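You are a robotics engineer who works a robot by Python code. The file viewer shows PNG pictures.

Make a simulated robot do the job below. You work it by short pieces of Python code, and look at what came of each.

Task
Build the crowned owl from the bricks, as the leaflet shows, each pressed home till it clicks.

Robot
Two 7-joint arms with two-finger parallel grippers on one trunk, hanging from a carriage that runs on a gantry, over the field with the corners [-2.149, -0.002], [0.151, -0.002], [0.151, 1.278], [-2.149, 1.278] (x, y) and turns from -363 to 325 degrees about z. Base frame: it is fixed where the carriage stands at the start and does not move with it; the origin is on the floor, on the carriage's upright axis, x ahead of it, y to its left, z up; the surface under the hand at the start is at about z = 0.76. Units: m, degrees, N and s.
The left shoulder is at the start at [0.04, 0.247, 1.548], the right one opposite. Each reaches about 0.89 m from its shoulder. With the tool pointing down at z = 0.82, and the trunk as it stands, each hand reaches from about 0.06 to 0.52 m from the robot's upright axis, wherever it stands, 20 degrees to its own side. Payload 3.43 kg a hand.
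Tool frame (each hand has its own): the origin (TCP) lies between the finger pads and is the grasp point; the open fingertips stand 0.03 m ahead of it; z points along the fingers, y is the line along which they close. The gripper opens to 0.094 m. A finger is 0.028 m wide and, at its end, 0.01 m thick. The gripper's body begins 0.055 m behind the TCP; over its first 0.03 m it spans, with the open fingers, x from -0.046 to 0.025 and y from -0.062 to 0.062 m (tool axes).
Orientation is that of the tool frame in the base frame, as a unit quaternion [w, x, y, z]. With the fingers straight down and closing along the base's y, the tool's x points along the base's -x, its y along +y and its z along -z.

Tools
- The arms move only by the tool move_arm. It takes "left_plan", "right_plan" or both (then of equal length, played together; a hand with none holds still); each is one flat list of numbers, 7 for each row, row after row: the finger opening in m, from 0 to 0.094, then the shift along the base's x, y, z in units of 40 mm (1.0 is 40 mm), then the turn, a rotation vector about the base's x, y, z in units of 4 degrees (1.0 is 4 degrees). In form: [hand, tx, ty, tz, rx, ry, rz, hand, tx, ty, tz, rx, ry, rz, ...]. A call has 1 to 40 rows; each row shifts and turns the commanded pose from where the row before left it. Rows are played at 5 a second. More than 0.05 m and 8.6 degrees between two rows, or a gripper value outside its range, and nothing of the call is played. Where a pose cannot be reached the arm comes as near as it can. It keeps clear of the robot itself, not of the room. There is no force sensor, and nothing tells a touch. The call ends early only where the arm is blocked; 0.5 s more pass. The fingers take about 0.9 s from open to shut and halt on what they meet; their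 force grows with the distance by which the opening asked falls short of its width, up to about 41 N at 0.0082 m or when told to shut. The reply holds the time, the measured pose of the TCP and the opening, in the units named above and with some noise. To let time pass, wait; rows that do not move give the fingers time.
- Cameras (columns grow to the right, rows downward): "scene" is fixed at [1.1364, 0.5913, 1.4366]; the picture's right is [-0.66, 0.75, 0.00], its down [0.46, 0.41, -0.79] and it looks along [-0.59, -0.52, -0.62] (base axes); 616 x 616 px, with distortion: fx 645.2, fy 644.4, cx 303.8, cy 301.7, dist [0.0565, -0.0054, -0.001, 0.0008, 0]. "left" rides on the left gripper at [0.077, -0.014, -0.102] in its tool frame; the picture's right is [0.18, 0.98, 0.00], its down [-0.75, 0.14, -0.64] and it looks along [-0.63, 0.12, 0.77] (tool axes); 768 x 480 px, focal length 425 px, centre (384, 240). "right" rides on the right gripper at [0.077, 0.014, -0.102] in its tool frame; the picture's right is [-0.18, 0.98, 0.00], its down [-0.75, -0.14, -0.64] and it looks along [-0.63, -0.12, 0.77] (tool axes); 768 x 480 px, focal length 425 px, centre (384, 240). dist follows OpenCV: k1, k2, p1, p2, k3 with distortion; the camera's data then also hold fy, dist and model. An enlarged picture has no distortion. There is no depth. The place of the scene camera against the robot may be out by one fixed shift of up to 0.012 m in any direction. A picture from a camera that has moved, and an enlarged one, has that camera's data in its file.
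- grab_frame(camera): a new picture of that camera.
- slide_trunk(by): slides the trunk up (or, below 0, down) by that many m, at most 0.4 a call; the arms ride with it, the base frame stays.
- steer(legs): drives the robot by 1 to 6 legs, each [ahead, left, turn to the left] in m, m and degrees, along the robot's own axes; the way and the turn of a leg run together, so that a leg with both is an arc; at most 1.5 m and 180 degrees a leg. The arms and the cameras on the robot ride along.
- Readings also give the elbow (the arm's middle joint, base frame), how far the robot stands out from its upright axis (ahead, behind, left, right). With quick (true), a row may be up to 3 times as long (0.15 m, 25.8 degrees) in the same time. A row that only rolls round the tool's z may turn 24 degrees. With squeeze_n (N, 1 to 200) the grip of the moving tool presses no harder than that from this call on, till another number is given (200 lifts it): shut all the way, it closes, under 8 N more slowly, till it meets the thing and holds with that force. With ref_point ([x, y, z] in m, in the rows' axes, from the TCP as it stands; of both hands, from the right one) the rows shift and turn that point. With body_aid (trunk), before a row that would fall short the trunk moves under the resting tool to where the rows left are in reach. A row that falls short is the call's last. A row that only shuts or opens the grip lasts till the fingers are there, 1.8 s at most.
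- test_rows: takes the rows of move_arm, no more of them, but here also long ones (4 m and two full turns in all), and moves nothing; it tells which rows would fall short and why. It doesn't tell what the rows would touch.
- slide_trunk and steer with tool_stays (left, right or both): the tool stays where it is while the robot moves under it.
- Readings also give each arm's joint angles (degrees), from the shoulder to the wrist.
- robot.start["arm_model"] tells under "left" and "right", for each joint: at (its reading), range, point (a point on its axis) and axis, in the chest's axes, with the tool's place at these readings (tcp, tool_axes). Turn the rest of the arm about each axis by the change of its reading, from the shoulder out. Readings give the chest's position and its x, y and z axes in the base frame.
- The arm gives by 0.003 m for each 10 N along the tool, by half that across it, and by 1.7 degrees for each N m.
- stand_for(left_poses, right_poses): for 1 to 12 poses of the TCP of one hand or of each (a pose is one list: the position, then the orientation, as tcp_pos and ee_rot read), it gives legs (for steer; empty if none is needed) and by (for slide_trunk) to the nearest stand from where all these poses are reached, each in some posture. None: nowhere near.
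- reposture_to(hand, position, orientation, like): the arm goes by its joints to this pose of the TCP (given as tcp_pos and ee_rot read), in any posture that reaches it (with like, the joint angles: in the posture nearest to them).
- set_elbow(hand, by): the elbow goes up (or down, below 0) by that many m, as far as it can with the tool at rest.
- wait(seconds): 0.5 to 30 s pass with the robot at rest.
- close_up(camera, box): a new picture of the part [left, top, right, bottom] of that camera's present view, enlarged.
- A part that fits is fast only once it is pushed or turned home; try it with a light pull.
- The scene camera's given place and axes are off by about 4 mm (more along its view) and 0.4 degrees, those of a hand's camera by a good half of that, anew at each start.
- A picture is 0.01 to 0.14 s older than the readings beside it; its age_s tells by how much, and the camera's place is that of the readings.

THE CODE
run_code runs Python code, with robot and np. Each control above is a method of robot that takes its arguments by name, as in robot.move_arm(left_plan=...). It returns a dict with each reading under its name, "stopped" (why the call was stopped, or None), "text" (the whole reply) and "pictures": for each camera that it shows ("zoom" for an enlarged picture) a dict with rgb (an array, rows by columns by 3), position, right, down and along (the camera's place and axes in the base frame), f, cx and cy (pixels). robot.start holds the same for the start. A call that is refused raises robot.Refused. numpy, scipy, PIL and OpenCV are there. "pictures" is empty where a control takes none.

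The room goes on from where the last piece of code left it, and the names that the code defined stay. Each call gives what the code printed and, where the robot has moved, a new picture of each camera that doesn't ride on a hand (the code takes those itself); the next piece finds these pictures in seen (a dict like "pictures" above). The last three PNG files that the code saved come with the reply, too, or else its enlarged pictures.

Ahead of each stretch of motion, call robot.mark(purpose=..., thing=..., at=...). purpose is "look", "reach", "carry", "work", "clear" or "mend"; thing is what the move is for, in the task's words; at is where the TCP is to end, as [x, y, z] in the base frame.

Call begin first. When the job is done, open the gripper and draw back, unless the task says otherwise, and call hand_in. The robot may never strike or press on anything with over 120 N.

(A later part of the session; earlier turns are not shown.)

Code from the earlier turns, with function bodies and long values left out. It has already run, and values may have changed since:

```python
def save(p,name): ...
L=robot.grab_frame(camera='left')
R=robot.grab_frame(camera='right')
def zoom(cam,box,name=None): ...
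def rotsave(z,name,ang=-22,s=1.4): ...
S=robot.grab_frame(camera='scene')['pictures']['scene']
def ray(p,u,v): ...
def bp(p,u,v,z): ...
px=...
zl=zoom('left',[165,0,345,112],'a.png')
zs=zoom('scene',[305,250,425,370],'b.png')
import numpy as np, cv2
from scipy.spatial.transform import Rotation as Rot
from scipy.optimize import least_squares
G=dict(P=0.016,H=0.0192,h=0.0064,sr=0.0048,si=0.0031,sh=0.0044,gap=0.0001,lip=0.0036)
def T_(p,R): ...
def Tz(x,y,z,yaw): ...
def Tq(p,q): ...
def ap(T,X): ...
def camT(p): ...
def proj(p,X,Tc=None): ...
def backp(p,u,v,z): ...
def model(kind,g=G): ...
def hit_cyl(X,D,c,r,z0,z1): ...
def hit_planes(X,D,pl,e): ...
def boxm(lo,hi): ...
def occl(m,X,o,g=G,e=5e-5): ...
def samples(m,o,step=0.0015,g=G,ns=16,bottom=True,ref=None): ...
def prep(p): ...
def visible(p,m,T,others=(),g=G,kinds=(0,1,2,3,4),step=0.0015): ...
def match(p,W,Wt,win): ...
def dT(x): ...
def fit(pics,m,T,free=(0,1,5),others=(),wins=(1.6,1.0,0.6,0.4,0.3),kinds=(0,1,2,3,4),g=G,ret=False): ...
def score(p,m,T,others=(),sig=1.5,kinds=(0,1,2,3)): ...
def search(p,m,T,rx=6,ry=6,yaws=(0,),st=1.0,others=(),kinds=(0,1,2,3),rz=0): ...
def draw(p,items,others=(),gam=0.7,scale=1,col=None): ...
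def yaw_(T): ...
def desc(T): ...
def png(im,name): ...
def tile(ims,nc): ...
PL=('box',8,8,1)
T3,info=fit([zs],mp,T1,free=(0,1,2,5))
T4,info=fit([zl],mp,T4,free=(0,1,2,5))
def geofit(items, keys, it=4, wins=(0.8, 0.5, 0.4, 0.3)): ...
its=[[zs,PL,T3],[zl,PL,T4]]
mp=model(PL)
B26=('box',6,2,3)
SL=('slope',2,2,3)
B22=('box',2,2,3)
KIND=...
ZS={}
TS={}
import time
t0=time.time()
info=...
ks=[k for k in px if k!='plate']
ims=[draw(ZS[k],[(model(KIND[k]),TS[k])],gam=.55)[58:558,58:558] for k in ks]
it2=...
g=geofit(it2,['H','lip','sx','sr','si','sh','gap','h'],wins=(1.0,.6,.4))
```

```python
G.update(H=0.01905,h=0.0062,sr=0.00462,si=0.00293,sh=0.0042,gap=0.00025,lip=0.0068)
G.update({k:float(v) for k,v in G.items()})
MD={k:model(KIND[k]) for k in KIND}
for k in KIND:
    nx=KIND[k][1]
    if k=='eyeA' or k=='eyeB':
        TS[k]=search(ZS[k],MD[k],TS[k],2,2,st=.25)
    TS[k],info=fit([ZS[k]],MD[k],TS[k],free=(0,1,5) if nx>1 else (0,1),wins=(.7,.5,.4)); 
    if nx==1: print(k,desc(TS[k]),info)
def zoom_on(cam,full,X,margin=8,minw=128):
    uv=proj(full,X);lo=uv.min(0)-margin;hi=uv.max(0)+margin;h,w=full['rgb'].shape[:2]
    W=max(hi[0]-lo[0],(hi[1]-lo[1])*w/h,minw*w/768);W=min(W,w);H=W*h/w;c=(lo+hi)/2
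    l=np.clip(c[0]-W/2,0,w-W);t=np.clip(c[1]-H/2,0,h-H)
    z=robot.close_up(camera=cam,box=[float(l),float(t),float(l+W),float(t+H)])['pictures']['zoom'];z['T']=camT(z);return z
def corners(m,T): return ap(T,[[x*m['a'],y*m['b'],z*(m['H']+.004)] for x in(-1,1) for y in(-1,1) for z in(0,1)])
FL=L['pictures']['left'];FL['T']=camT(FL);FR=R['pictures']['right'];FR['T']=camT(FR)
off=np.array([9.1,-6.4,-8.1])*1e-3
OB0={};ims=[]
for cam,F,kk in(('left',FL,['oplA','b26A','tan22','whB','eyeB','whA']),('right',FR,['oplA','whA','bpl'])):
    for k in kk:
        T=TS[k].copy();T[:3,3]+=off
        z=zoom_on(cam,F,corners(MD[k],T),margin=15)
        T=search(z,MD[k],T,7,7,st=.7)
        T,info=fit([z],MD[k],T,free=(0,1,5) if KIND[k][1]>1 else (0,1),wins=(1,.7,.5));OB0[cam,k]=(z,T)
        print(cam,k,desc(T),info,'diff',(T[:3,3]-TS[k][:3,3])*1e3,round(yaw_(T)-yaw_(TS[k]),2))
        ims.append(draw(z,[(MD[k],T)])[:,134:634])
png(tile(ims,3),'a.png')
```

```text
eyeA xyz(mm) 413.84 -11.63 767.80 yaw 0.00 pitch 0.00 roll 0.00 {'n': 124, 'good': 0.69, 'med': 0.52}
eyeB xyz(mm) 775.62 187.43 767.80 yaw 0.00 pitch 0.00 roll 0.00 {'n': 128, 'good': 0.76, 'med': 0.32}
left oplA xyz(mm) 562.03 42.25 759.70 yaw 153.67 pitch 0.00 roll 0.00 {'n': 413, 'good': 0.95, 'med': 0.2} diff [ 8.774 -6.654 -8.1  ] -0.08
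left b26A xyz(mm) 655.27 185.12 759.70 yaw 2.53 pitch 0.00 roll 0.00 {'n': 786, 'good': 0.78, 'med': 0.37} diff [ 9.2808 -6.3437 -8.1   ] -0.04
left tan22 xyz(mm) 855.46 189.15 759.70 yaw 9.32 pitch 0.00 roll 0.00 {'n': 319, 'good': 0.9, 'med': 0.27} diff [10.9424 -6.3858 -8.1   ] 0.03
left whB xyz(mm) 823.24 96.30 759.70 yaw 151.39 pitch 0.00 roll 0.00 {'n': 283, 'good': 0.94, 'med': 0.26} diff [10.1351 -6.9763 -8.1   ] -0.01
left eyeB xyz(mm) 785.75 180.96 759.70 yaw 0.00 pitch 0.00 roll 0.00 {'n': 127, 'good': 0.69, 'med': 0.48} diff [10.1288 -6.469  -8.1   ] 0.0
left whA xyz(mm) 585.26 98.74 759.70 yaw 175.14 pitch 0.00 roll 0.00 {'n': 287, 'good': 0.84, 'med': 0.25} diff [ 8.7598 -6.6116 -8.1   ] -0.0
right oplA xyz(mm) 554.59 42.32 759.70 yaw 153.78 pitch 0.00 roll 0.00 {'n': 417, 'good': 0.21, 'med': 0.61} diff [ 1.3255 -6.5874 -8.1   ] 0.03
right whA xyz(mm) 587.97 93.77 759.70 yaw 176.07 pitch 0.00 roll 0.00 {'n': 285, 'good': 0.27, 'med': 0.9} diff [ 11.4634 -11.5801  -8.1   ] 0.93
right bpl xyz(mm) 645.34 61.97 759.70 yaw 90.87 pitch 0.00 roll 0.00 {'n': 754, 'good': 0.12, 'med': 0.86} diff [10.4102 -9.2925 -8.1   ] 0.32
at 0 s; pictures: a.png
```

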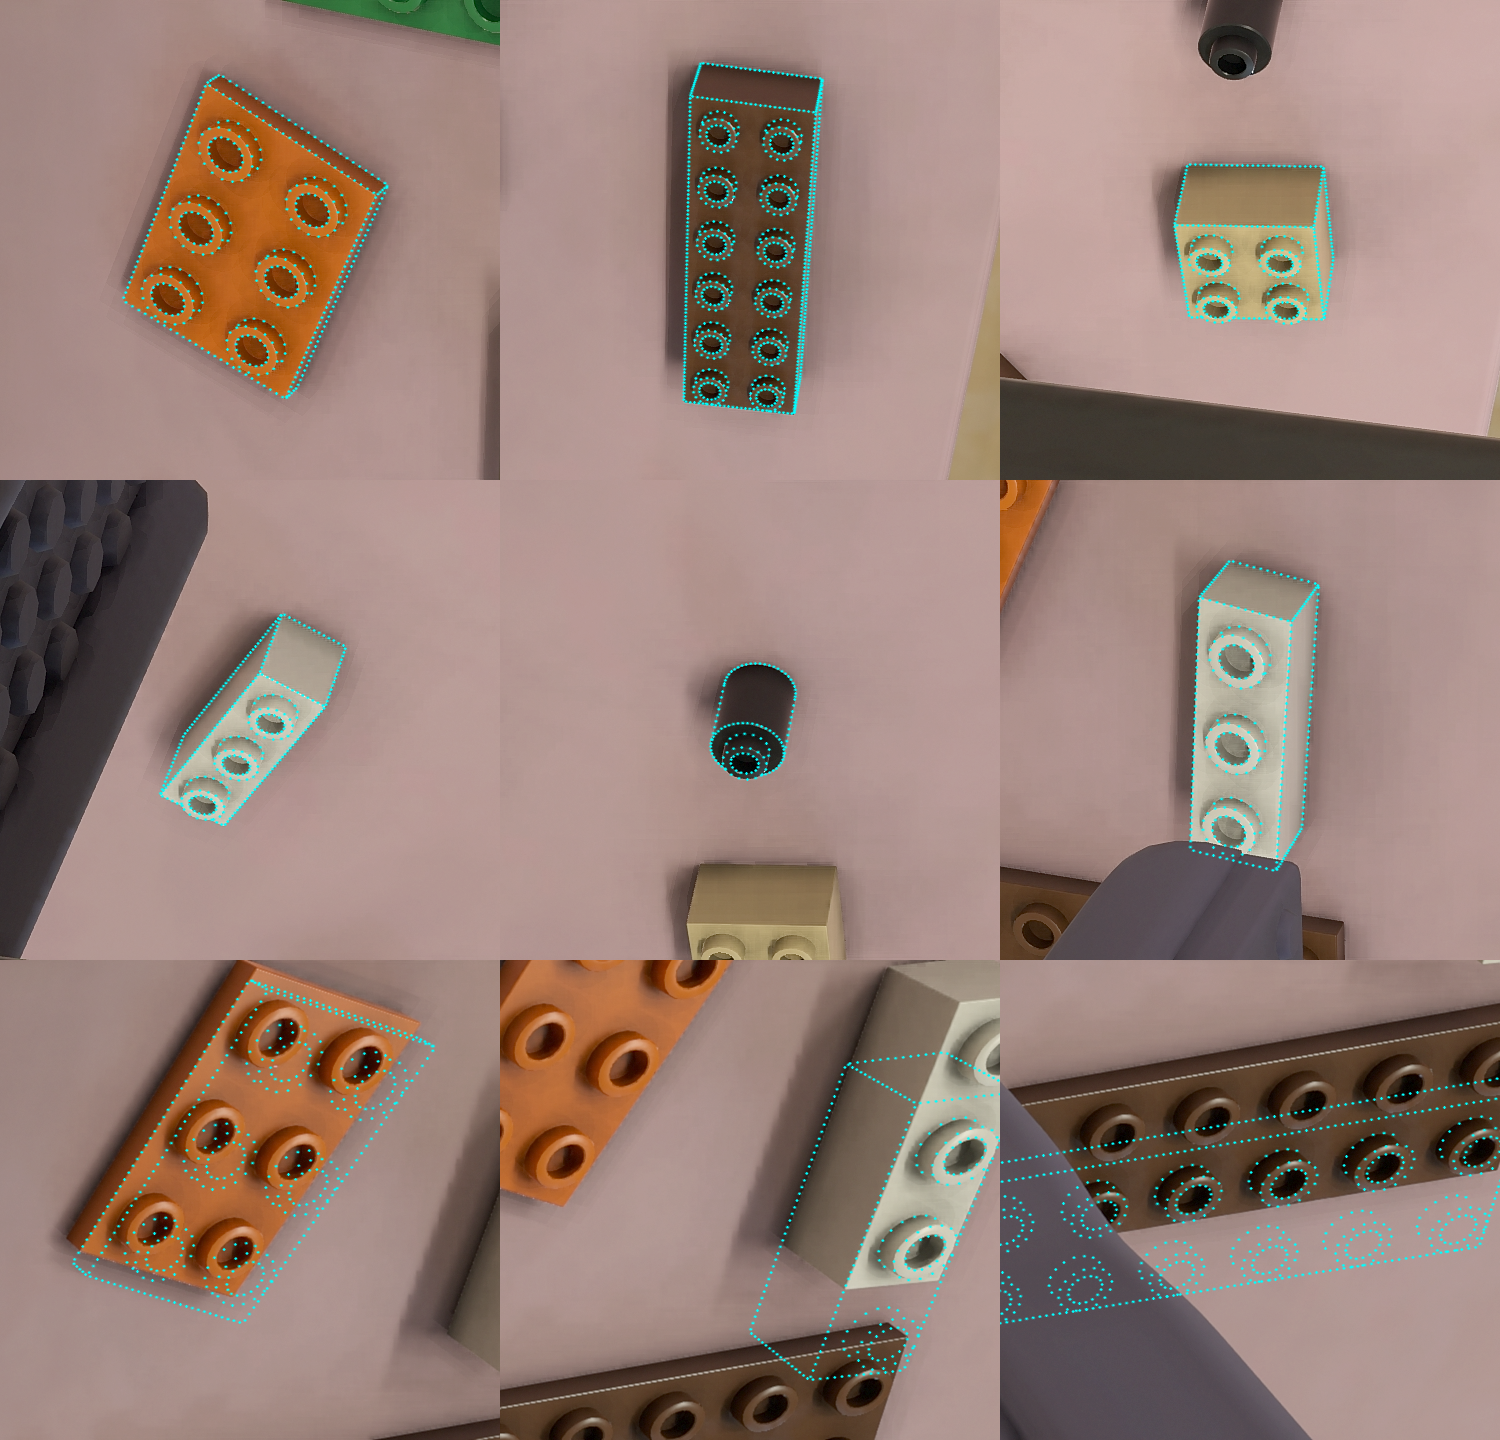

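```python
for k in ['oplA','whA','bpl']:
    z,_=OB0['right',k];T=TS[k].copy();T[:3,3]+=np.array([-3,-10,-8.1])*1e-3
    T=search(z,MD[k],T,6,6,st=.6);T,info=fit([z],MD[k],T,wins=(1,.7,.5));OB0['right',k]=(z,T)
    print(k,desc(T),info,'diff',(T[:3,3]-TS[k][:3,3])*1e3)
AM=robot.start['arm_model']
def rotm(a,t):
    K=np.array([[0,-a[2],a[1]],[a[2],0,-a[0]],[-a[1],a[0],0]]);return np.eye(3)+np.sin(t)*K+(1-np.cos(t))*K@K
def fk(side,q):
    A=AM[side];T=np.eye(4);pts=[];axs=[]
    for i in range(7):
        a=np.array(A['axis'][i]);a/=np.linalg.norm(a);p=np.array(A['point'][i])
        pts.append(ap(T,p));axs.append(T[:3,:3]@a)
        Rr=rotm(a,np.radians(q[i]-A['at'][i]));T=T@T_(p-Rr@p,Rr)
    return T@T_(A['tcp'],np.array(A['tool_axes']).T),np.array(pts),np.array(axs)
RG=np.array(AM['left']['range']);MID=RG.mean(1);HW=(RG[:,1]-RG[:,0])/2
def ik(side,Tt,q0,free7=False):
    q=np.array(q0,float)
    for it in range(60):
        T,pts,axs=fk(side,q)
        e=np.r_[Tt[:3,3]-T[:3,3],0.3*Rot.from_matrix(Tt[:3,:3]@T[:3,:3].T).as_rotvec()]
        J=np.vstack([np.cross(axs,T[:3,3]-pts).T,0.3*axs.T])
        Ji=J.T@np.linalg.inv(J@J.T+1e-4*np.eye(6))
        u=(q-MID)/HW; 
        if free7:u[6]=0
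        g_=-0.3*u**3*(it<45)
        dq=np.degrees(Ji@e+(np.eye(7)-Ji@J)@g_);dq*=min(1,15/max(abs(dq).max(),1e-9));q=q+dq
        lo,hi=RG[:,0].copy(),RG[:,1].copy()
        if free7: lo[6],hi[6]=-999,999
        q=np.clip(q,lo,hi)
    return q,np.linalg.norm(e)
R0=np.diag([-1.,1,-1])
def tool(x,y,z,yaw): return T_([x,y,z],Rot.from_euler('z',yaw,degrees=True).as_matrix()@R0)
off=np.array([4,-8,-8])*1e-3
pts={k:TS[k][:3,3]+off for k in TS}
tests=[(pts[k][0],pts[k][1],z) for k in['black26','b22A','oplB','slopeD','plate','yel'] for z in(0.79,0.90)]+[(0.45,0.114,1.02)]
res=[]
for y in(0.3,0.38,0.46,0.54):
  for hd in(-60,-75,-90,-105):
    for cz in(1.25,1.32,1.39):
        Tc=np.linalg.inv(Tz(0.145,y,cz,hd));mg=[]
        for t in tests:
            q,e=ik('left',Tc@tool(*t,hd),AM['left']['at'],True)
            mg.append(-100*e*10 if e>1e-3 else np.minimum(q-RG[:,0],RG[:,1]-q)[:6].min())
        res.append((min(mg),y,hd,cz,np.round(mg)))
for r in sorted(res,key=lambda r:-r[0])[:10]: print(r)
```

```text
oplA xyz(mm) 550.03 39.45 759.70 yaw 153.94 pitch 0.00 roll 0.00 {'n': 407, 'good': 0.33, 'med': 0.96} diff [-3.2341 -9.4544 -8.1   ]
whA xyz(mm) 572.67 94.79 759.70 yaw 175.11 pitch 0.00 roll 0.00 {'n': 271, 'good': 0.45, 'med': 0.67} diff [ -3.8371 -10.567   -8.1   ]
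bpl xyz(mm) 629.95 61.86 759.70 yaw 90.88 pitch 0.00 roll 0.00 {'n': 753, 'good': 0.22, 'med': 1.04} diff [-4.9806 -9.406  -8.1   ]
(np.float64(-21.727926726126327), 0.3, -75, 1.39, array([ 15.,  15.,  32.,  14.,  -4.,  26.,  -5.,  26.,  25.,  17.,  21.,  15., -22.]))
(np.float64(-28.150188821382688), 0.38, -90, 1.39, array([ 16.,  15.,  31.,  14., -17.,  27., -13.,  27.,  20.,  16.,  24.,  15., -28.]))
(np.float64(-29.77078221981163), 0.38, -105, 1.39, array([ 23.,  13.,  32.,  15.,  20.,  25.,  -8.,  27.,  21.,  15.,  24.,  13., -30.]))
(np.float64(-43.51985883911712), 0.46, -105, 1.39, array([ 20.,  15.,  31.,  14., -44.,  32., -30.,  32.,  15.,  15.,  29.,  16., -35.]))
(np.float64(-46.72938301006525), 0.3, -60, 1.39, array([  9.,  11.,  31.,  14., -47.,  26., -40.,  33.,  27.,  14.,  13.,  12., -41.]))
(np.float64(-48.81643182790072), 0.38, -75, 1.39, array([  8.,   9.,  28.,  14., -49.,  26., -34.,  32.,  24.,  14.,  18.,  15., -43.]))
(np.float64(-56.47817180314746), 0.3, -90, 1.39, array([ 22.,  14.,  32.,  15.,  37.,  22.,  27.,  24.,  29.,  12.,  24.,  13., -56.]))
(np.float64(-61.399105815937716), 0.46, -90, 1.39, array([ 12.,  11.,  26.,  13., -61.,  -1., -51.,  33.,  22.,  13.,  24.,  20., -44.]))
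(np.float64(-87.98016241902317), 0.38, -105, 1.32, array([ 20.,   2.,  21.,   3.,  32.,  14.,  34.,  15.,   8.,   3.,  20.,   2., -88.]))
(np.float64(-90.32133200620237), 0.38, -60, 1.39, array([-37.,   1.,  23.,  14., -90., -41., -72., -17.,  25.,  13., -42.,   5., -41.]))
at 0 s; pictures: none, as the robot has not moved
```

```python
for k in ['oplA','whA','bpl']:
    z,T=OB0['right',k]
    T,info=fit([z],MD[k],T,free=(0,1,2,5),wins=(1.5,1,1,.7,.7,.5));OB0['right',k]=(z,T)
    print(k,desc(T),info,'diff',(T[:3,3]-TS[k][:3,3])*1e3)
tests=[(pts[k][0],pts[k][1],0.79) for k in['black26','b22A','oplB','slopeD','plate','yel']]+[(pts[k][0],pts[k][1],0.88) for k in['black26','b22A','slopeB']]+[(0.45,0.114,0.98)]
res=[]
for y in(0.24,0.3,0.36,0.42):
  for hd in(-80,-90,-100,-110):
    for cz in(1.38,1.41,1.44,1.47):
        Tc=np.linalg.inv(Tz(0.145,y,cz,hd));mg=[]
        for t in tests:
            q,e=ik('left',Tc@tool(*t,hd),AM['left']['at'],True)
            mg.append(-100*e*10 if e>1e-3 else np.minimum(q-RG[:,0],RG[:,1]-q)[:6].min())
        res.append((round(min(mg),1),y,hd,cz,np.round(mg)))
for r in sorted(res,key=lambda r:-r[0])[:14]: print(r)
```

```text
oplA xyz(mm) 553.75 44.42 750.94 yaw 153.92 pitch 0.00 roll 0.00 {'n': 411, 'good': 0.88, 'med': 0.32} diff [  0.4899  -4.4884 -16.8638]
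whA xyz(mm) 576.39 101.00 751.37 yaw 175.24 pitch 0.00 roll 0.00 {'n': 274, 'good': 0.95, 'med': 0.2} diff [ -0.1167  -4.3547 -16.429 ]
bpl xyz(mm) 635.37 67.15 750.90 yaw 90.93 pitch 0.00 roll 0.00 {'n': 753, 'good': 0.74, 'med': 0.25} diff [  0.4399  -4.1144 -16.9003]
(np.float64(2.4), 0.3, -80, 1.38, array([18., 30., 30., 26., 22., 22., 16., 16., 15.,  2.]))
(np.float64(2.4), 0.36, -90, 1.38, array([18., 30., 19., 16., 17., 23., 16., 16., 16.,  2.]))
(np.float64(0.7), 0.24, -80, 1.41, array([22., 36., 35., 20., 30., 26., 20., 21., 17.,  1.]))
(np.float64(0.1), 0.36, -100, 1.38, array([22., 31., 31., 20., 16., 23., 15., 16., 13.,  0.]))
(np.float64(-1.7), 0.3, -90, 1.41, array([21., 35., 28., -2., 30., 26., 20., 21., 17.,  2.]))
(np.float64(-5.1), 0.3, -100, 1.41, array([26., 36., 34., -3., 21., 26., 20., 21., 15., -5.]))
(np.float64(-13.3), 0.3, -80, 1.41, array([ 17.,  34.,  -5., -13.,  32.,  24.,  19.,  21.,  20.,   7.]))
(np.float64(-15.4), 0.24, -90, 1.44, array([ 24.,  35.,  29., -15.,  26.,  31.,  25.,  26.,  21.,   3.]))
(np.float64(-15.4), 0.36, -100, 1.41, array([ 22.,  35.,  -3., -15.,  32.,  27.,  20.,  21.,  18.,   5.]))
(np.float64(-15.7), 0.42, -110, 1.38, array([ 23.,  31.,  -9., -16.,   8.,  25.,  15.,  17.,  14.,   3.]))
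(np.float64(-17.0), 0.3, -110, 1.41, array([ 29.,  36.,  34., -17.,  11.,  24.,  20.,  22.,  13., -15.]))
(np.float64(-17.9), 0.24, -100, 1.44, array([ 28.,  35.,  32., -18.,  16.,  33.,  25.,  26.,  20.,   2.]))
(np.float64(-18.5), 0.42, -100, 1.38, array([ 19.,  30., -19., -16.,  13.,  25.,  16.,  16.,  18.,   1.]))
(np.float64(-19.2), 0.3, -90, 1.38, array([ 22.,  30.,  41.,  32.,  24.,  24.,  15.,  16.,  12., -19.]))
at 0 s; pictures: none, as the robot has not moved
```

```python
TL0=Tq(robot.start['left_tcp_pos'],robot.start['left_ee_rot'])
print(np.linalg.inv(TL0)@FL['T'])
zf1=zoom('left',[110,105,310,315]);zf2=zoom('left',[450,160,650,370])
for z in(zf1,zf2): z['T']=camT(z)
def fingerpts(w,s):
    pts_=[]
    for t in np.linspace(0,1,30):
        pts_+=[[-.014+.028*t,s*w/2,.03],[.014,s*w/2,.03-.06*t],[-.014,s*w/2,.03-.06*t],[.014,s*(w/2+.01*t),.03]]
    return np.array(pts_)
for z,s,n in((zf1,-1,'a.png'),(zf2,1,'b.png')):
    im=cv2.resize((255*(z['rgb']/255.)**.5).astype(np.uint8),None,fx=2,fy=2,interpolation=cv2.INTER_CUBIC)
    for u in proj(z,ap(TL0,fingerpts(.0941,s)))*2+.5: cv2.circle(im,(int(u[0]),int(u[1])),2,(0,255,255),-1)
    png(im,n)
z=zoom('scene',[385,100,505,220]);png(cv2.resize((255*(z['rgb']/255.)**.6).astype(np.uint8),None,fx=1.6,fy=1.6),'c.png');zfs=z;zfs['T']=camT(z)
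```

```text
[[ 0.1845 -0.7528 -0.6319  0.076 ]
 [ 0.9828  0.1396  0.1208 -0.0154]
 [-0.0027 -0.6433  0.7656 -0.1015]
 [ 0.      0.      0.      1.    ]]
at 0 s; pictures: a.png, b.png, c.png
```

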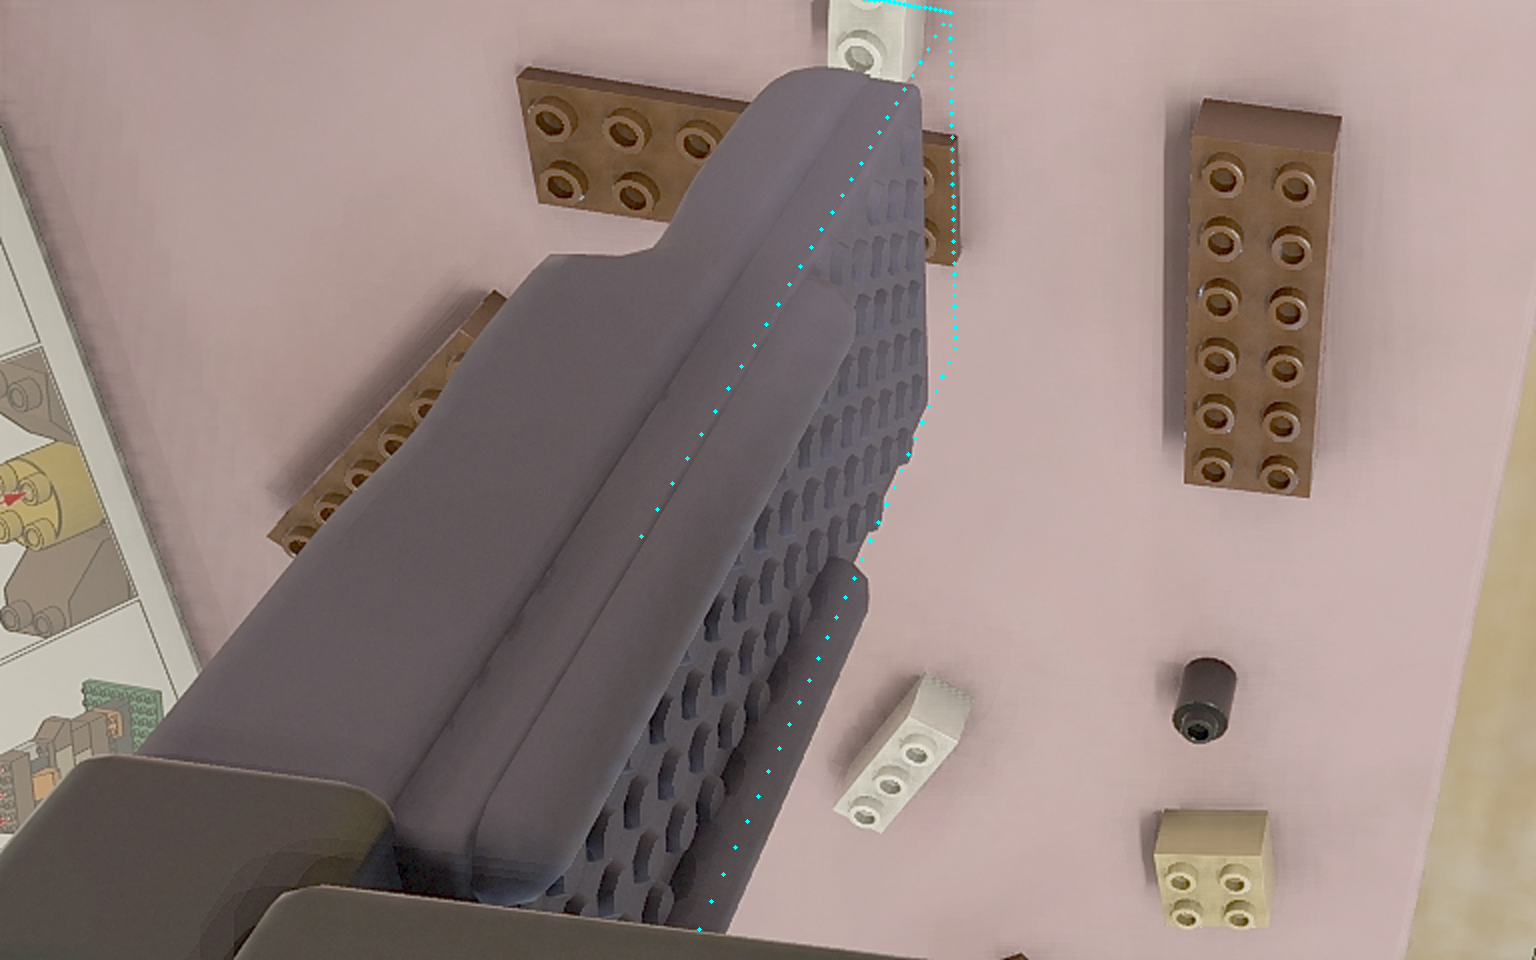

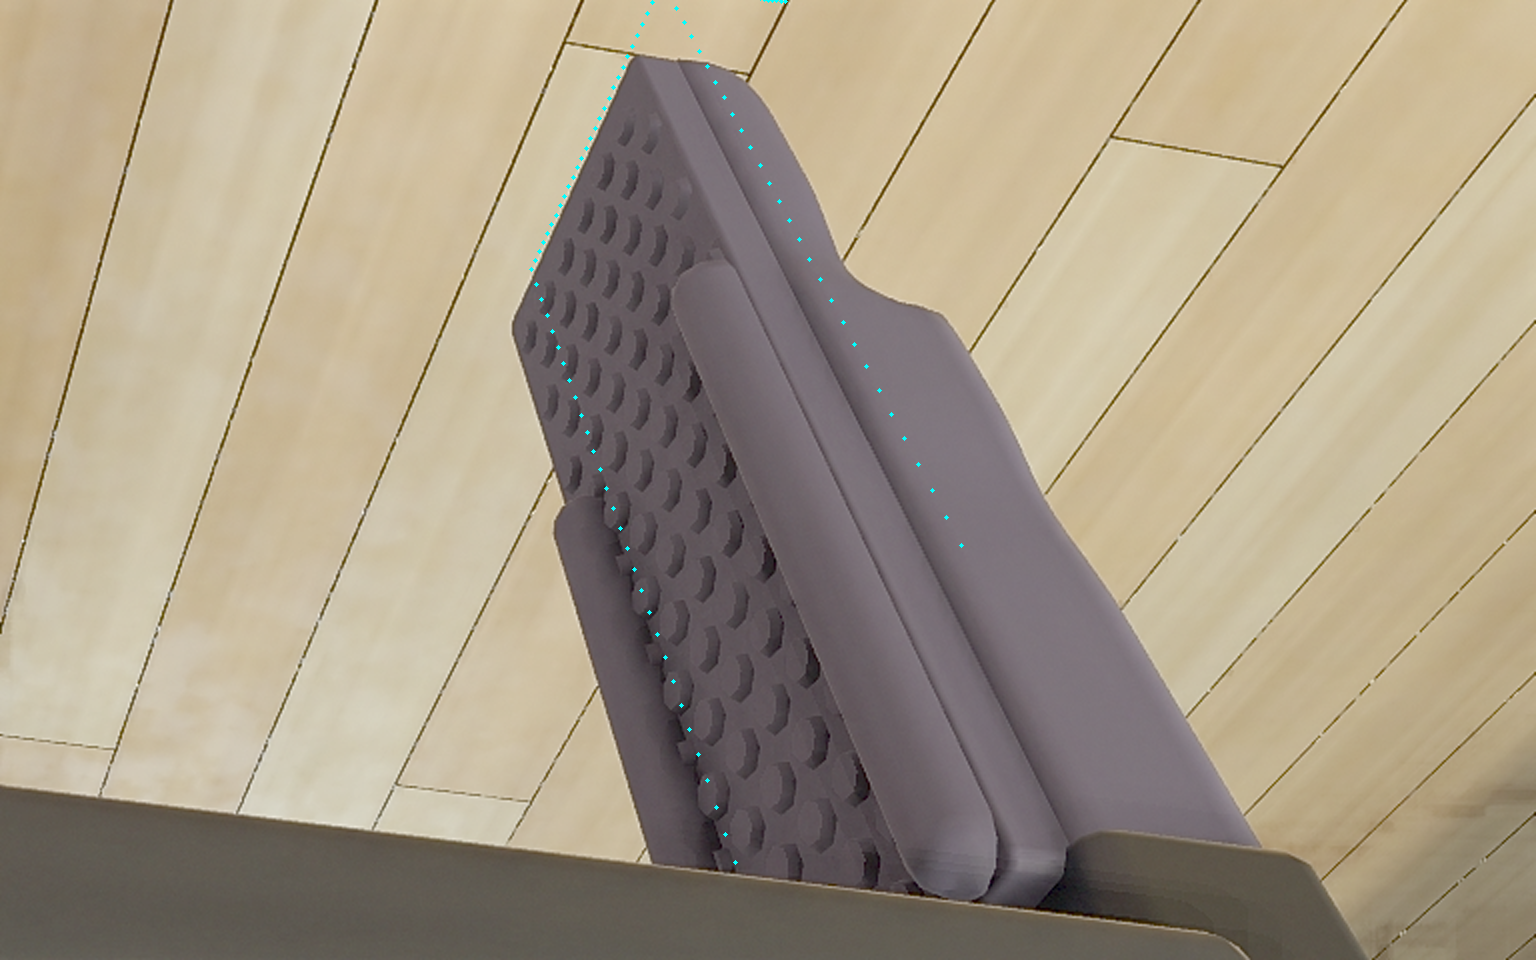

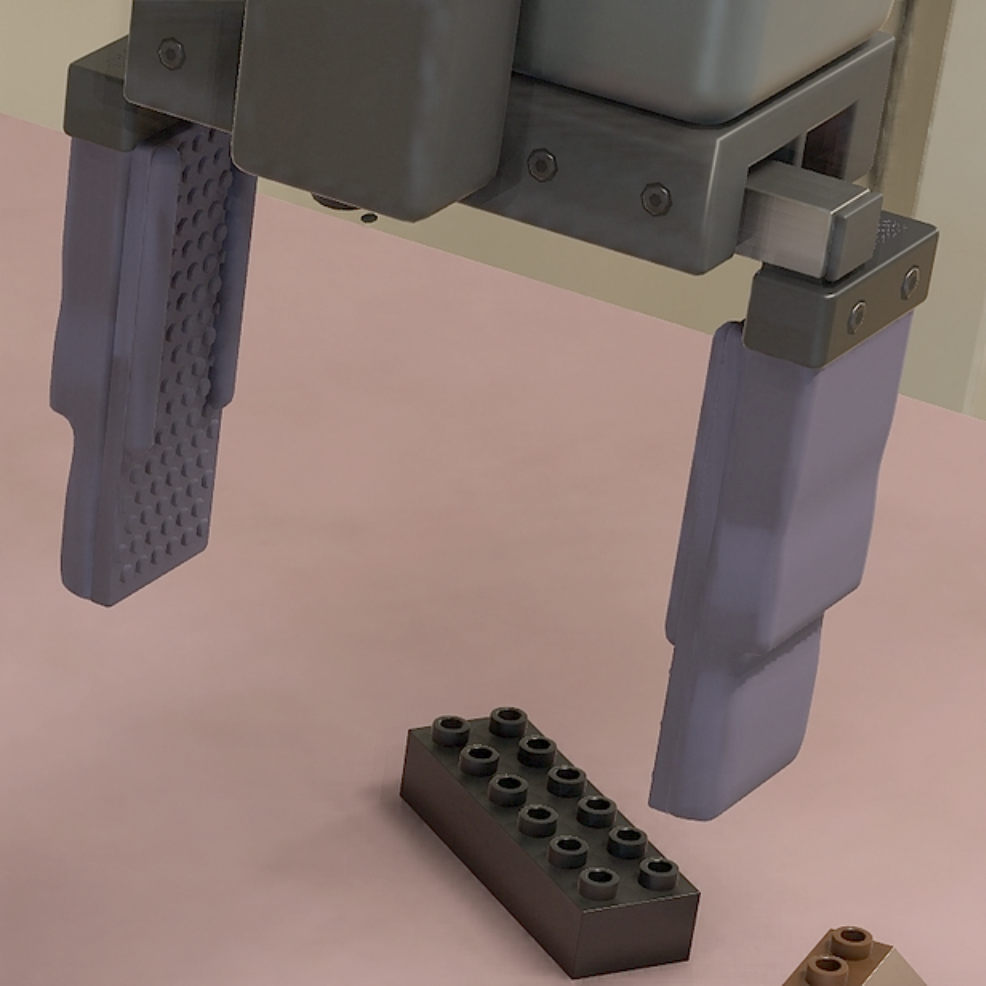

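```python
Xn=np.linalg.inv(TL0)@FL['T'];Xn[:3,3]=[0.077,-0.014,-0.102]
fobs=[(zf1,[.014,-1],(922,86)),(zf1,[-.014,-1],(928,405)),(zf2,[.014,1],(634,55)),(zf2,[-.014,1],(511,328))]
def rs(y):
    X=Xn.copy();X[:3,3]+=y[:3]*1e-3;o=[]
    for z,(x,s),uv in fobs:
        o+=list(proj(z,np.array([x*(1+y[4]/14),s*(.04705+y[3]*1e-3),.03]),X)-(np.array(uv)-.5)/2)
    return np.r_[o,y[3]/PR,y[4]/.5]
for PR in(.01,1,10):
    r=least_squares(rs,np.zeros(5));print(PR,r.x,r.fun)
# leaflet outline from the scene picture
for n,(u,v) in {'top right':(193,101),'bottom right':(262,263),'bottom left':(60,390)}.items():
    o,d=ray(S,u,v);print(n,o+d*(0.452-o[0])/d[0] if 'right' in n else bp(S,u,v,0.768))
def q_(T):
    q=Rot.from_matrix(T[:3,:3]).as_quat();return [float(q[3]),*map(float,q[:3])]
poses=[[*map(float,tool(pts[k][0],pts[k][1],0.79,yw)[:3,3]),*q_(tool(0,0,0,yw))] for k,yw in(('black26',-122),('slopeD',-143),('oplB',-23),('b22A',-55),('plate',0),('yel',-24))]
print(robot.stand_for(left_poses=poses))
```

```text
0.01 [ 2.9806 -0.1163  4.0256  0.     -0.4327] [-0.774   1.5701  0.437   1.1754  0.5595 -1.7152 -0.1577 -1.2472  0.005  -0.8653]
1 [ 3.6203 -0.2294  3.0011  0.3774 -0.3273] [-0.7782  1.587   0.4324  1.1551  0.5575 -1.6992 -0.1455 -1.2636  0.3774 -0.6546]
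10 [ 5.5318 -0.5673 -0.0603  1.5052 -0.0131] [-0.791   1.639   0.4181  1.0927  0.5515 -1.6502 -0.108  -1.3141  0.1505 -0.0262]
top right [ 0.452  -0.2569  1.0253]
bottom right [ 0.452  -0.11    0.7602]
bottom left [ 0.8766 -0.0961  0.768 ]
{'stopped': None, 'text': 'legs: [[0.1506, 0.0, 0.0], [0.0, 0.0, -60.0]]\nby: -0.3', 'legs': [[0.1506, 0.0, 0.0], [0.0, 0.0, -60.0]], 'by': -0.3, 'pictures': {}}
at 0 s; pictures: scene
```

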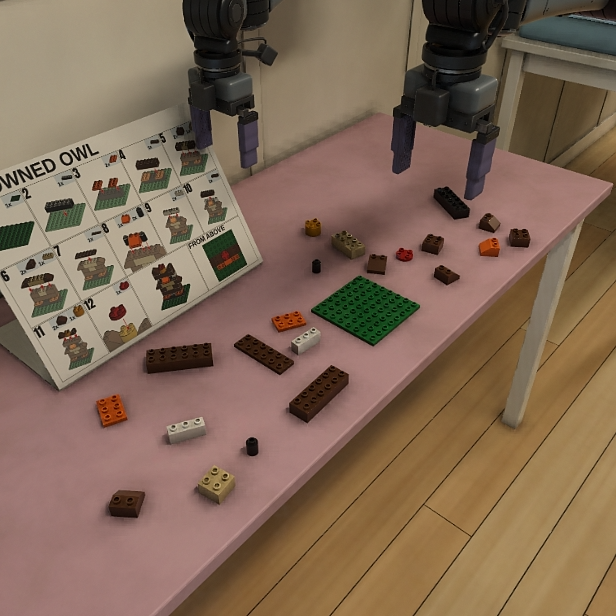

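```python
off=np.array([5,-6.5,-11.8])*1e-3
for st in [(0.145,0.33,1.385,-85),(0.145,0.36,1.385,-92)]:
  Tc=np.linalg.inv(Tz(*st));print(st)
  for k in TS:
    p=TS[k][:3,3]+off
    q,e=ik('left',Tc@tool(p[0],p[1],0.79,st[3]),AM['left']['at'],True)
    T,ps,_=fk('left',q)
    print('%8s'%k,p[:2].round(3),'brick yaw %.0f'%yaw_(TS[k]),q.round(0),'e%.4f'%e,'elbow',ap(Tz(*st),ps[3]).round(2))
```

```text
(0.145, 0.33, 1.385, -85)
 black26 [0.065 0.043] brick yaw 58 [  4.  -5. -55.  77.  -1. -83.  56.] e0.0000 elbow [0.34 0.27 1.05]
  slopeA [0.085 0.141] brick yaw 98 [ -3.   5. -67.  90.   8. -85.  59.] e0.0000 elbow [0.39 0.32 1.04]
    b22A [0.099 0.209] brick yaw 35 [ -4.  12. -77.  97.  10. -84.  67.] e0.0000 elbow [0.43 0.33 1.05]
  oslope [0.163 0.182] brick yaw -55 [-10.  18. -65. 103.  12. -83.  55.] e0.0000 elbow [0.47 0.36 1.06]
    b22B [0.222 0.099] brick yaw 14 [-14.  12. -43. 102.   9. -83.  36.] e0.0000 elbow [0.44 0.38 1.05]
  slopeB [0.285 0.167] brick yaw 169 [-27.  22. -37. 112.   3. -78.  39.] e0.0000 elbow [0.49 0.45 1.09]
     red [0.279 0.074] brick yaw 18 [-18.  10. -30. 103.   7. -83.  24.] e0.0000 elbow [0.43 0.39 1.06]
  slopeC [0.343 0.059] brick yaw 30 [-21.   6. -16. 104.   3. -82.  13.] e0.0000 elbow [0.41 0.41 1.06]
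   tan24 [ 0.327 -0.019] brick yaw 75 [ -8.   2. -16.  93.   2. -85.  15.] e0.0000 elbow [0.4  0.33 1.05]
     yel [ 0.325 -0.107] brick yaw 66 [  7.  -0. -14.  77. -10. -83.  23.] e0.0000 elbow [0.39 0.24 1.05]
    eyeA [ 0.419 -0.018] brick yaw 0 [-10.   0.  -0.  94.  -2. -84.   3.] e0.0000 elbow [0.39 0.34 1.05]
   plate [0.45  0.115] brick yaw -0 [-30.  -2.  12. 109. -21. -79.   9.] e0.0000 elbow [0.37 0.45 1.08]
    oplA [0.558 0.042] brick yaw 154 [-11.  -5.  27.  96. -11. -84. -17.] e0.0000 elbow [0.38 0.35 1.05]
     whA [0.582 0.099] brick yaw 175 [-15.  -9.  37. 100. -16. -83. -22.] e0.0000 elbow [0.35 0.37 1.05]
     bpl [0.64  0.065] brick yaw 91 [ -6.  -3.  41.  91. -14. -85. -28.] e0.0000 elbow [0.39 0.32 1.04]
    b26A [0.651 0.185] brick yaw 3 [-10. -13.  60. 100. -19. -83. -42.] e0.0000 elbow [0.34 0.35 1.05]
    b26B [ 0.733 -0.017] brick yaw 141 [ 10.  13.  40.  65. -18. -80. -24.] e0.0000 elbow [0.5  0.24 1.07]
    oplB [ 0.859 -0.013] brick yaw 67 [ 29.  31.  41.  25.  -4. -67. -46.] e0.0000 elbow [0.6  0.17 1.15]
     whB [0.818 0.097] brick yaw 151 [  7.  16.  57.  64. -16. -80. -42.] e0.0000 elbow [0.51 0.27 1.07]
    eyeB [0.781 0.181] brick yaw 0 [  0.   4.  67.  80. -11. -84. -56.] e0.0000 elbow [0.45 0.3  1.05]
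   tan22 [0.85  0.189] brick yaw 9 [  4.  15.  70.  65. -13. -81. -58.] e0.0000 elbow [0.51 0.29 1.07]
  slopeD [0.934 0.126] brick yaw -143 [ 21.  40.  58.  20.  -2. -64. -64.] e0.0000 elbow [0.64 0.23 1.16]
(0.145, 0.36, 1.385, -92)
 black26 [0.065 0.043] brick yaw 58 [  4.  -4. -48.  78.  -2. -84.  50.] e0.0000 elbow [0.34 0.27 1.05]
  slopeA [0.085 0.141] brick yaw 98 [ -4.   5. -59.  91.   7. -85.  52.] e0.0000 elbow [0.39 0.32 1.04]
    b22A [0.099 0.209] brick yaw 35 [ -6.  12. -69.  97.  10. -84.  60.] e0.0000 elbow [0.43 0.33 1.05]
  oslope [0.163 0.182] brick yaw -55 [-12.  17. -58. 104.  11. -82.  48.] e0.0000 elbow [0.47 0.36 1.06]
    b22B [0.222 0.099] brick yaw 14 [-16.  11. -36. 102.   8. -83.  29.] e0.0000 elbow [0.44 0.38 1.06]
  slopeB [0.285 0.167] brick yaw 169 [-30.  19. -29. 112.  -0. -77.  34.] e0.0000 elbow [0.49 0.45 1.09]
     red [0.279 0.074] brick yaw 18 [-20.   8. -22. 104.   5. -83.  18.] e0.0000 elbow [0.43 0.4  1.06]
  slopeC [0.343 0.059] brick yaw 30 [-22.   3.  -8. 104.   0. -82.   8.] e0.0000 elbow [0.41 0.41 1.06]
   tan24 [ 0.327 -0.019] brick yaw 75 [ -9.   1.  -9.  93.  -0. -85.   9.] e0.0000 elbow [0.39 0.33 1.05]
     yel [ 0.325 -0.107] brick yaw 66 [  7.   1.  -6.  77. -11. -83.  17.] e0.0000 elbow [0.39 0.24 1.05]
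    eyeA [ 0.419 -0.018] brick yaw 0 [-10.  -1.   8.  94.  -5. -84.  -3.] e0.0000 elbow [0.39 0.34 1.05]
   plate [0.45  0.115] brick yaw -0 [-29.  -5.  19. 109. -27. -79.   7.] e0.0000 elbow [0.38 0.45 1.07]
    oplA [0.558 0.042] brick yaw 154 [-10.  -6.  35.  96. -13. -84. -23.] e0.0000 elbow [0.38 0.35 1.05]
     whA [0.582 0.099] brick yaw 175 [-13. -10.  45. 100. -18. -83. -28.] e0.0000 elbow [0.35 0.37 1.05]
     bpl [0.64  0.065] brick yaw 91 [ -5.  -3.  49.  90. -14. -84. -35.] e0.0000 elbow [0.39 0.32 1.04]
    b26A [0.651 0.185] brick yaw 3 [ -8. -14.  67. 100. -18. -83. -51.] e0.0000 elbow [0.34 0.35 1.05]
    b26B [ 0.733 -0.017] brick yaw 141 [  9.  14.  47.  64. -18. -80. -31.] e0.0000 elbow [0.49 0.24 1.07]
    oplB [ 0.859 -0.013] brick yaw 67 [ 27.  36.  48.  22.  -2. -65. -55.] e0.0000 elbow [0.6  0.17 1.16]
     whB [0.818 0.097] brick yaw 151 [  5.  17.  65.  63. -15. -80. -51.] e0.0000 elbow [0.51 0.27 1.07]
    eyeB [0.781 0.181] brick yaw 0 [  0.   4.  74.  79.  -9. -84. -66.] e0.0000 elbow [0.45 0.3  1.05]
   tan22 [0.85  0.189] brick yaw 9 [  2.  16.  77.  64. -10. -81. -68.] e0.0000 elbow [0.51 0.29 1.07]
  slopeD [0.934 0.126] brick yaw -143 [ 19.  47.  65.  10.  -0. -60. -73.] e0.0004 elbow [0.65 0.22 1.19]
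at 0 s; pictures: none, as the robot has not moved
```

```python
robot.mark(purpose='reach',thing='black 2x6 brick',at=[0.065,0.043,0.79])
r=robot.steer(legs=[[0.147,0.32,0],[0,0,-85]])
print(r['text'])
F1=robot.grab_frame(camera='left')['pictures']['left'];F1['T']=camT(F1);save(F1,'a.png')
TL1=Tq(r['left_tcp_pos'],r['left_ee_rot']);print(np.linalg.inv(TL1)@F1['T'])
r1=r
```

```text
clock: 6.0
left_tcp_pos: [0.4169, -0.1425, 1.0735]
left_ee_rot: [0.0, 0.677, 0.736, 0.0]
left_grip_width: 0.0941
left_joint angles: [8.4, 1.0, -5.4, 94.1, 8.2, -102.5, -2.9]
left_elbow: [0.4089, 0.218, 1.2173]
right_tcp_pos: [0.0417, -0.1848, 0.9962]
right_ee_rot: [0.0, 0.677, 0.736, 0.0]
right_grip_width: 0.0943
right_joint angles: [11.4, -2.3, -11.4, 77.6, -1.9, -89.3, 13.5]
right_elbow: [-0.0615, 0.1602, 1.2197]
trunk travel left (down, up): [-0.781, 0.0]
robot x, y, heading: [0.1541, 0.3174, -85.2]
stands out: [0.536, 0.094, 0.306, 0.306]
chest position: [0.1513, 0.316, 1.5467]
chest axes: [[0.0841, -0.9965, 0.0], [0.9965, 0.0841, 0.0001], [-0.0001, 0.0, 1.0]]
[[ 0.1851 -0.7537 -0.6306  0.0764]
 [ 0.9827  0.1414  0.1195 -0.0158]
 [-0.0009 -0.6418  0.7669 -0.103 ]
 [ 0.      0.      0.      1.    ]]
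at 6 s; pictures: scene, a.png
```

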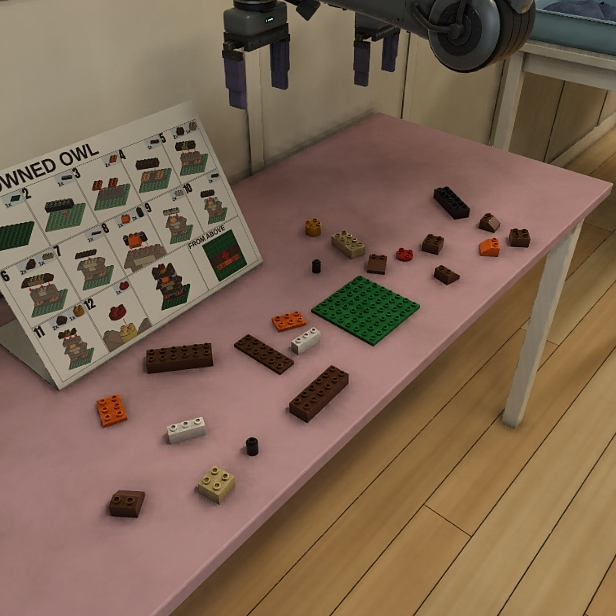

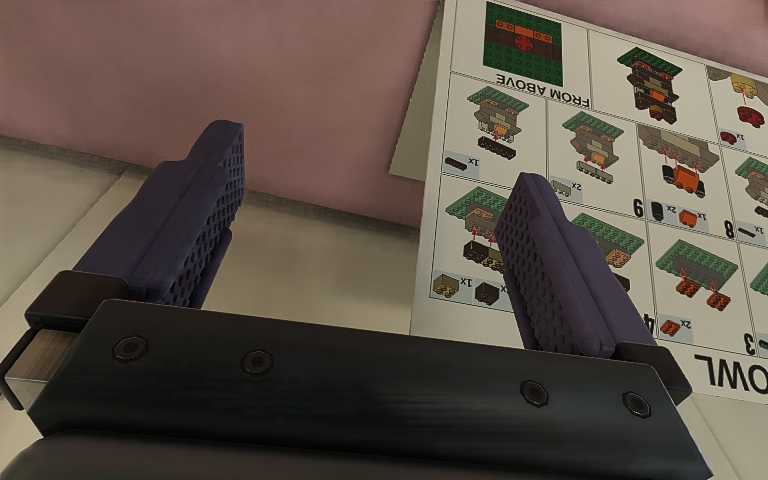

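```python
def zrot(box,name):
    z=zoom('left',box);im=(255*(z['rgb']/255.)**.7).astype(np.uint8)[::-1,::-1];png(cv2.resize(im,None,fx=1.4,fy=1.4,interpolation=cv2.INTER_CUBIC),name)
zrot([440,0,700,170],'a.png');zrot([545,95,768,235],'b.png');zrot([400,180,600,310],'c.png')
from scipy.interpolate import PchipInterpolator
def camtcp(p): return p['T']@np.linalg.inv(Xn)
c1=(camtcp(F1)[:3,3]+TL1[:3,3])/2;print(camtcp(F1)[:3,3],TL1[:3,3])
# commanded state: x,y,z,yaw(deg),opening
CMD={'left':np.array([c1[0],c1[1],1.0742,-85.2,0.094]),'right':np.array([0.0417,-0.1848,0.997,-85.2,0.094])}
def rows_for(side,wps,vmax=0.04,wmax=8.0,ease=True,n=None):
    P=np.array([CMD[side]]+[list(w) for w in wps],float)
    d=np.diff(P,axis=0);L=np.maximum(np.maximum(np.linalg.norm(d[:,:3],axis=1)/vmax,abs(d[:,3])/wmax),0.5)
    s=np.r_[0,np.cumsum(L)];f=PchipInterpolator(s,P,axis=0)
    N=n or max(1,int(np.ceil(s[-1]+(1 if ease and s[-1]>1.5 else 0))))
    while True:
        v=np.ones(N)
        if ease and N>2: v[0]=v[-1]=.5
        t=np.r_[0,np.cumsum(v)]/v.sum()*s[-1];Qs=f(t);D=np.diff(Qs,axis=0)
        if np.linalg.norm(D[:,:3],axis=1).max()<0.048 and abs(D[:,3]).max()<8.5: break
        N+=1
    return [[float(np.clip(q[4],0,.094)),*(dd[:3]/.04),0,0,dd[3]/4] for q,dd in zip(Qs[1:],D)],P[-1]
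flat=lambda rows:[float(x) for r in rows for x in r]
rl,el=rows_for('left',[[0.066,0.043,1.034,-122.2,0.06]],n=14)
rr,er=rows_for('right',[[-0.25,0.02,1.15,-85.2,0.094]],n=14)
print(len(rl),len(rr))
print(robot.test_rows(left_plan=flat(rl),right_plan=flat(rr))['text'])
```

```text
[ 0.415  -0.1431  1.0743] [ 0.4169 -0.1425  1.0735]
14 14
right hand would fall short: row 7, 8, 9, 10, 11, 12, 13, 14 (row 7: the arm would meet the robot's body; short by 0.03 m and 0.0 degrees; another posture of the arm reaches the last pose; with body_aid the robot looks for a place from which the rows are in reach)
at 6 s; pictures: scene, a.png, b.png, c.png
```

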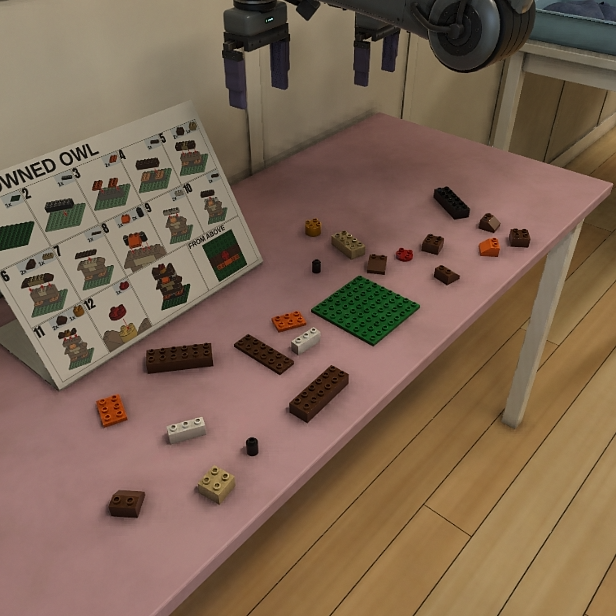

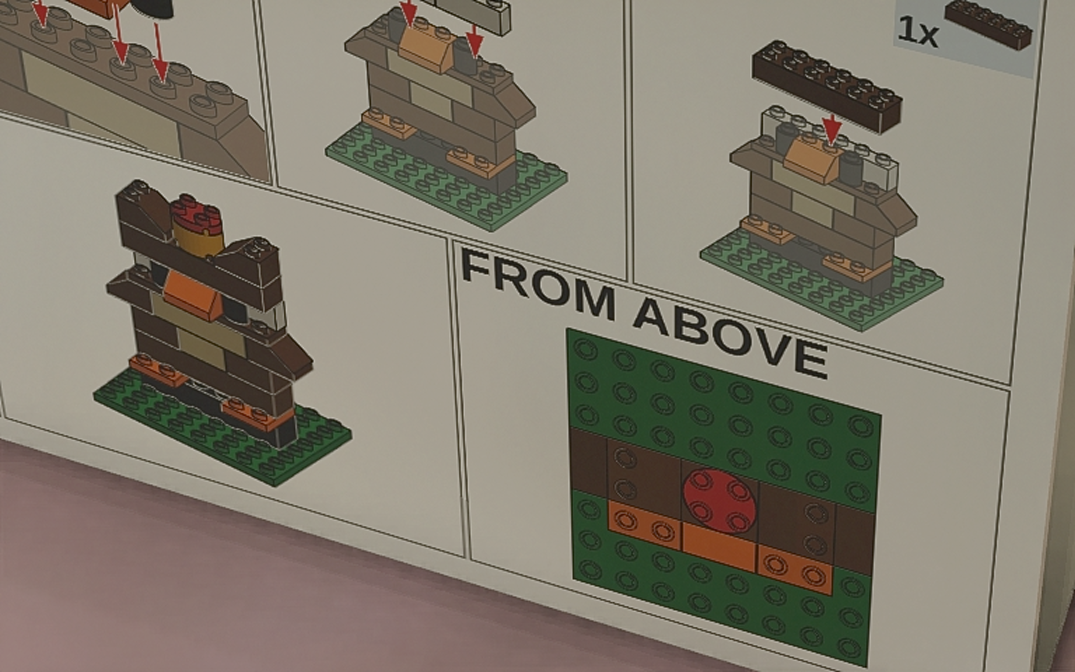

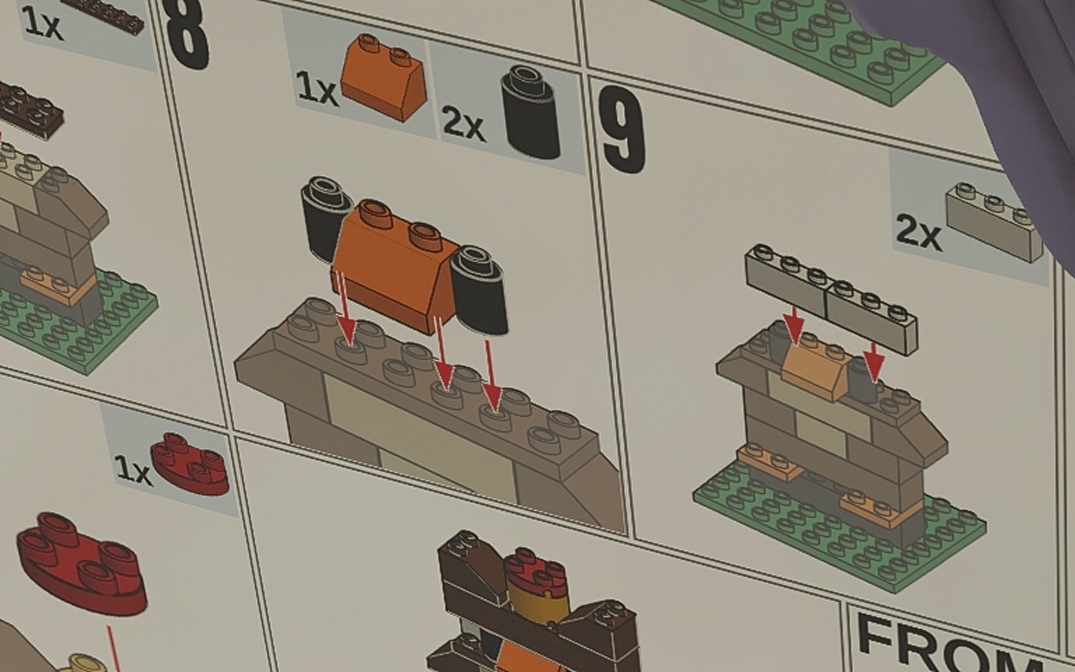

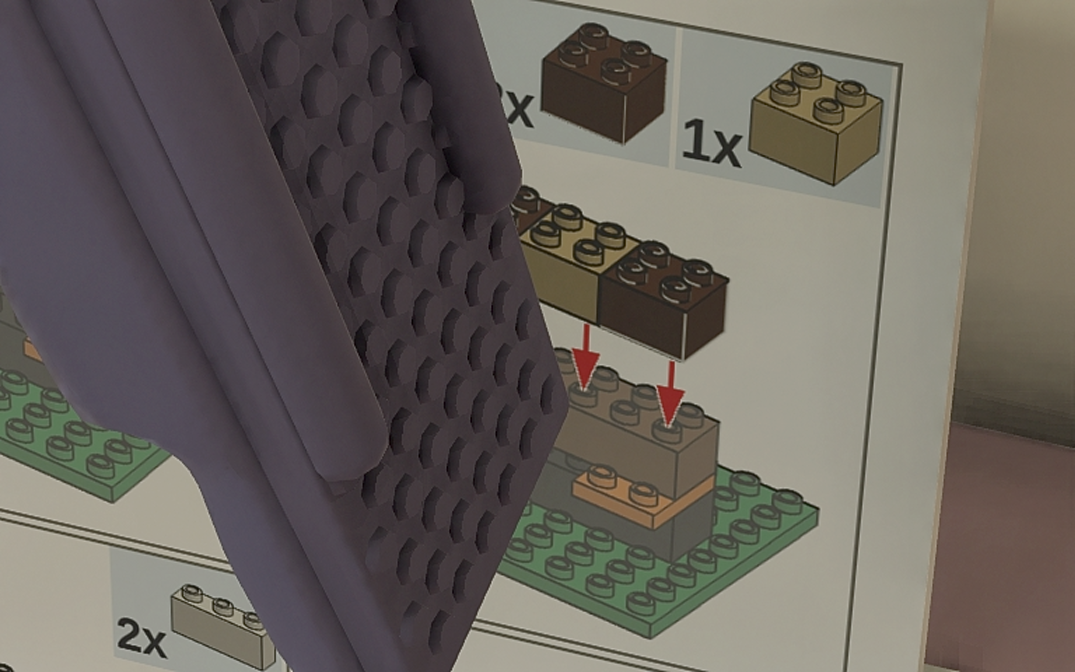

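```python
for w in ([-0.25,-0.06,1.10,-115,0.094],[-0.3,-0.03,1.10,-120,0.094],[-0.25,-0.09,1.13,-115,0.094],[-0.3,-0.05,1.15,-120,0.094]):
    rr,er=rows_for('right',[w],n=14)
    print(w,robot.test_rows(left_plan=flat(rl),right_plan=flat(rr))['text'])
```

```text
[-0.25, -0.06, 1.1, -115, 0.094] right hand would fall short: row 11, 12, 13, 14 (row 11: the arm would meet the robot's body; short by 0.009 m and 1.0 degrees; another posture of the arm reaches the last pose; with body_aid the robot looks for a place from which the rows are in reach)
[-0.3, -0.03, 1.1, -120, 0.094] right hand would fall short: row 10, 11, 12, 13, 14 (row 10: the arm would meet the robot's body; short by 0.01 m and 1.0 degrees; another posture of the arm reaches the last pose; with body_aid the robot looks for a place from which the rows are in reach)
[-0.25, -0.09, 1.13, -115, 0.094] right hand would fall short: row 10, 11, 12, 13, 14 (row 10: the arm would meet the robot's body; short by 0.026 m and 2.0 degrees; another posture of the arm reaches the last pose; with body_aid the robot looks for a place from which the rows are in reach)
[-0.3, -0.05, 1.15, -120, 0.094] right hand would fall short: row 8, 9, 10, 11, 12, 13, 14 (row 8: the arm would meet the robot's body; short by 0.009 m and 1.0 degrees; another posture of the arm reaches the last pose; with body_aid the robot looks for a place from which the rows are in reach)
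at 6 s; pictures: scene
```

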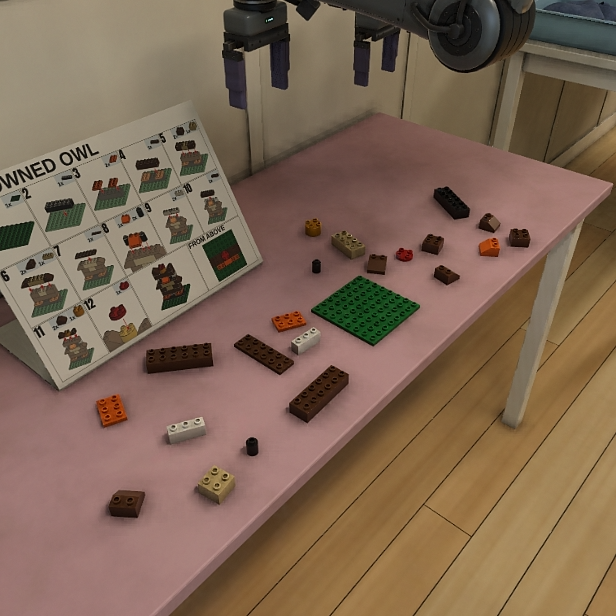

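```python
rr,er=rows_for('right',[[-0.30,0.0,1.06,-120,0.094]],n=14)
t=robot.test_rows(left_plan=flat(rl),right_plan=flat(rr))['text'];print(t)
if 'short' not in t or 'none' in t.lower():
    r=robot.move_arm(left_plan=flat(rl),right_plan=flat(rr));CMD['left']=el;CMD['right']=er
    print(r['text'])
    F2=robot.grab_frame(camera='left')['pictures']['left'];F2['T']=camT(F2);save(F2,'a.png');r2=r
    print(CMD,desc(camtcp(F2)@T_([0,0,0],R0)))
```

```text
right hand would fall short: row 14 (row 14: the arm would meet the robot's body; short by 0.014 m and 1.0 degrees; another posture of the arm reaches the last pose; with body_aid the robot looks for a place from which the rows are in reach)
at 6 s; pictures: scene
```

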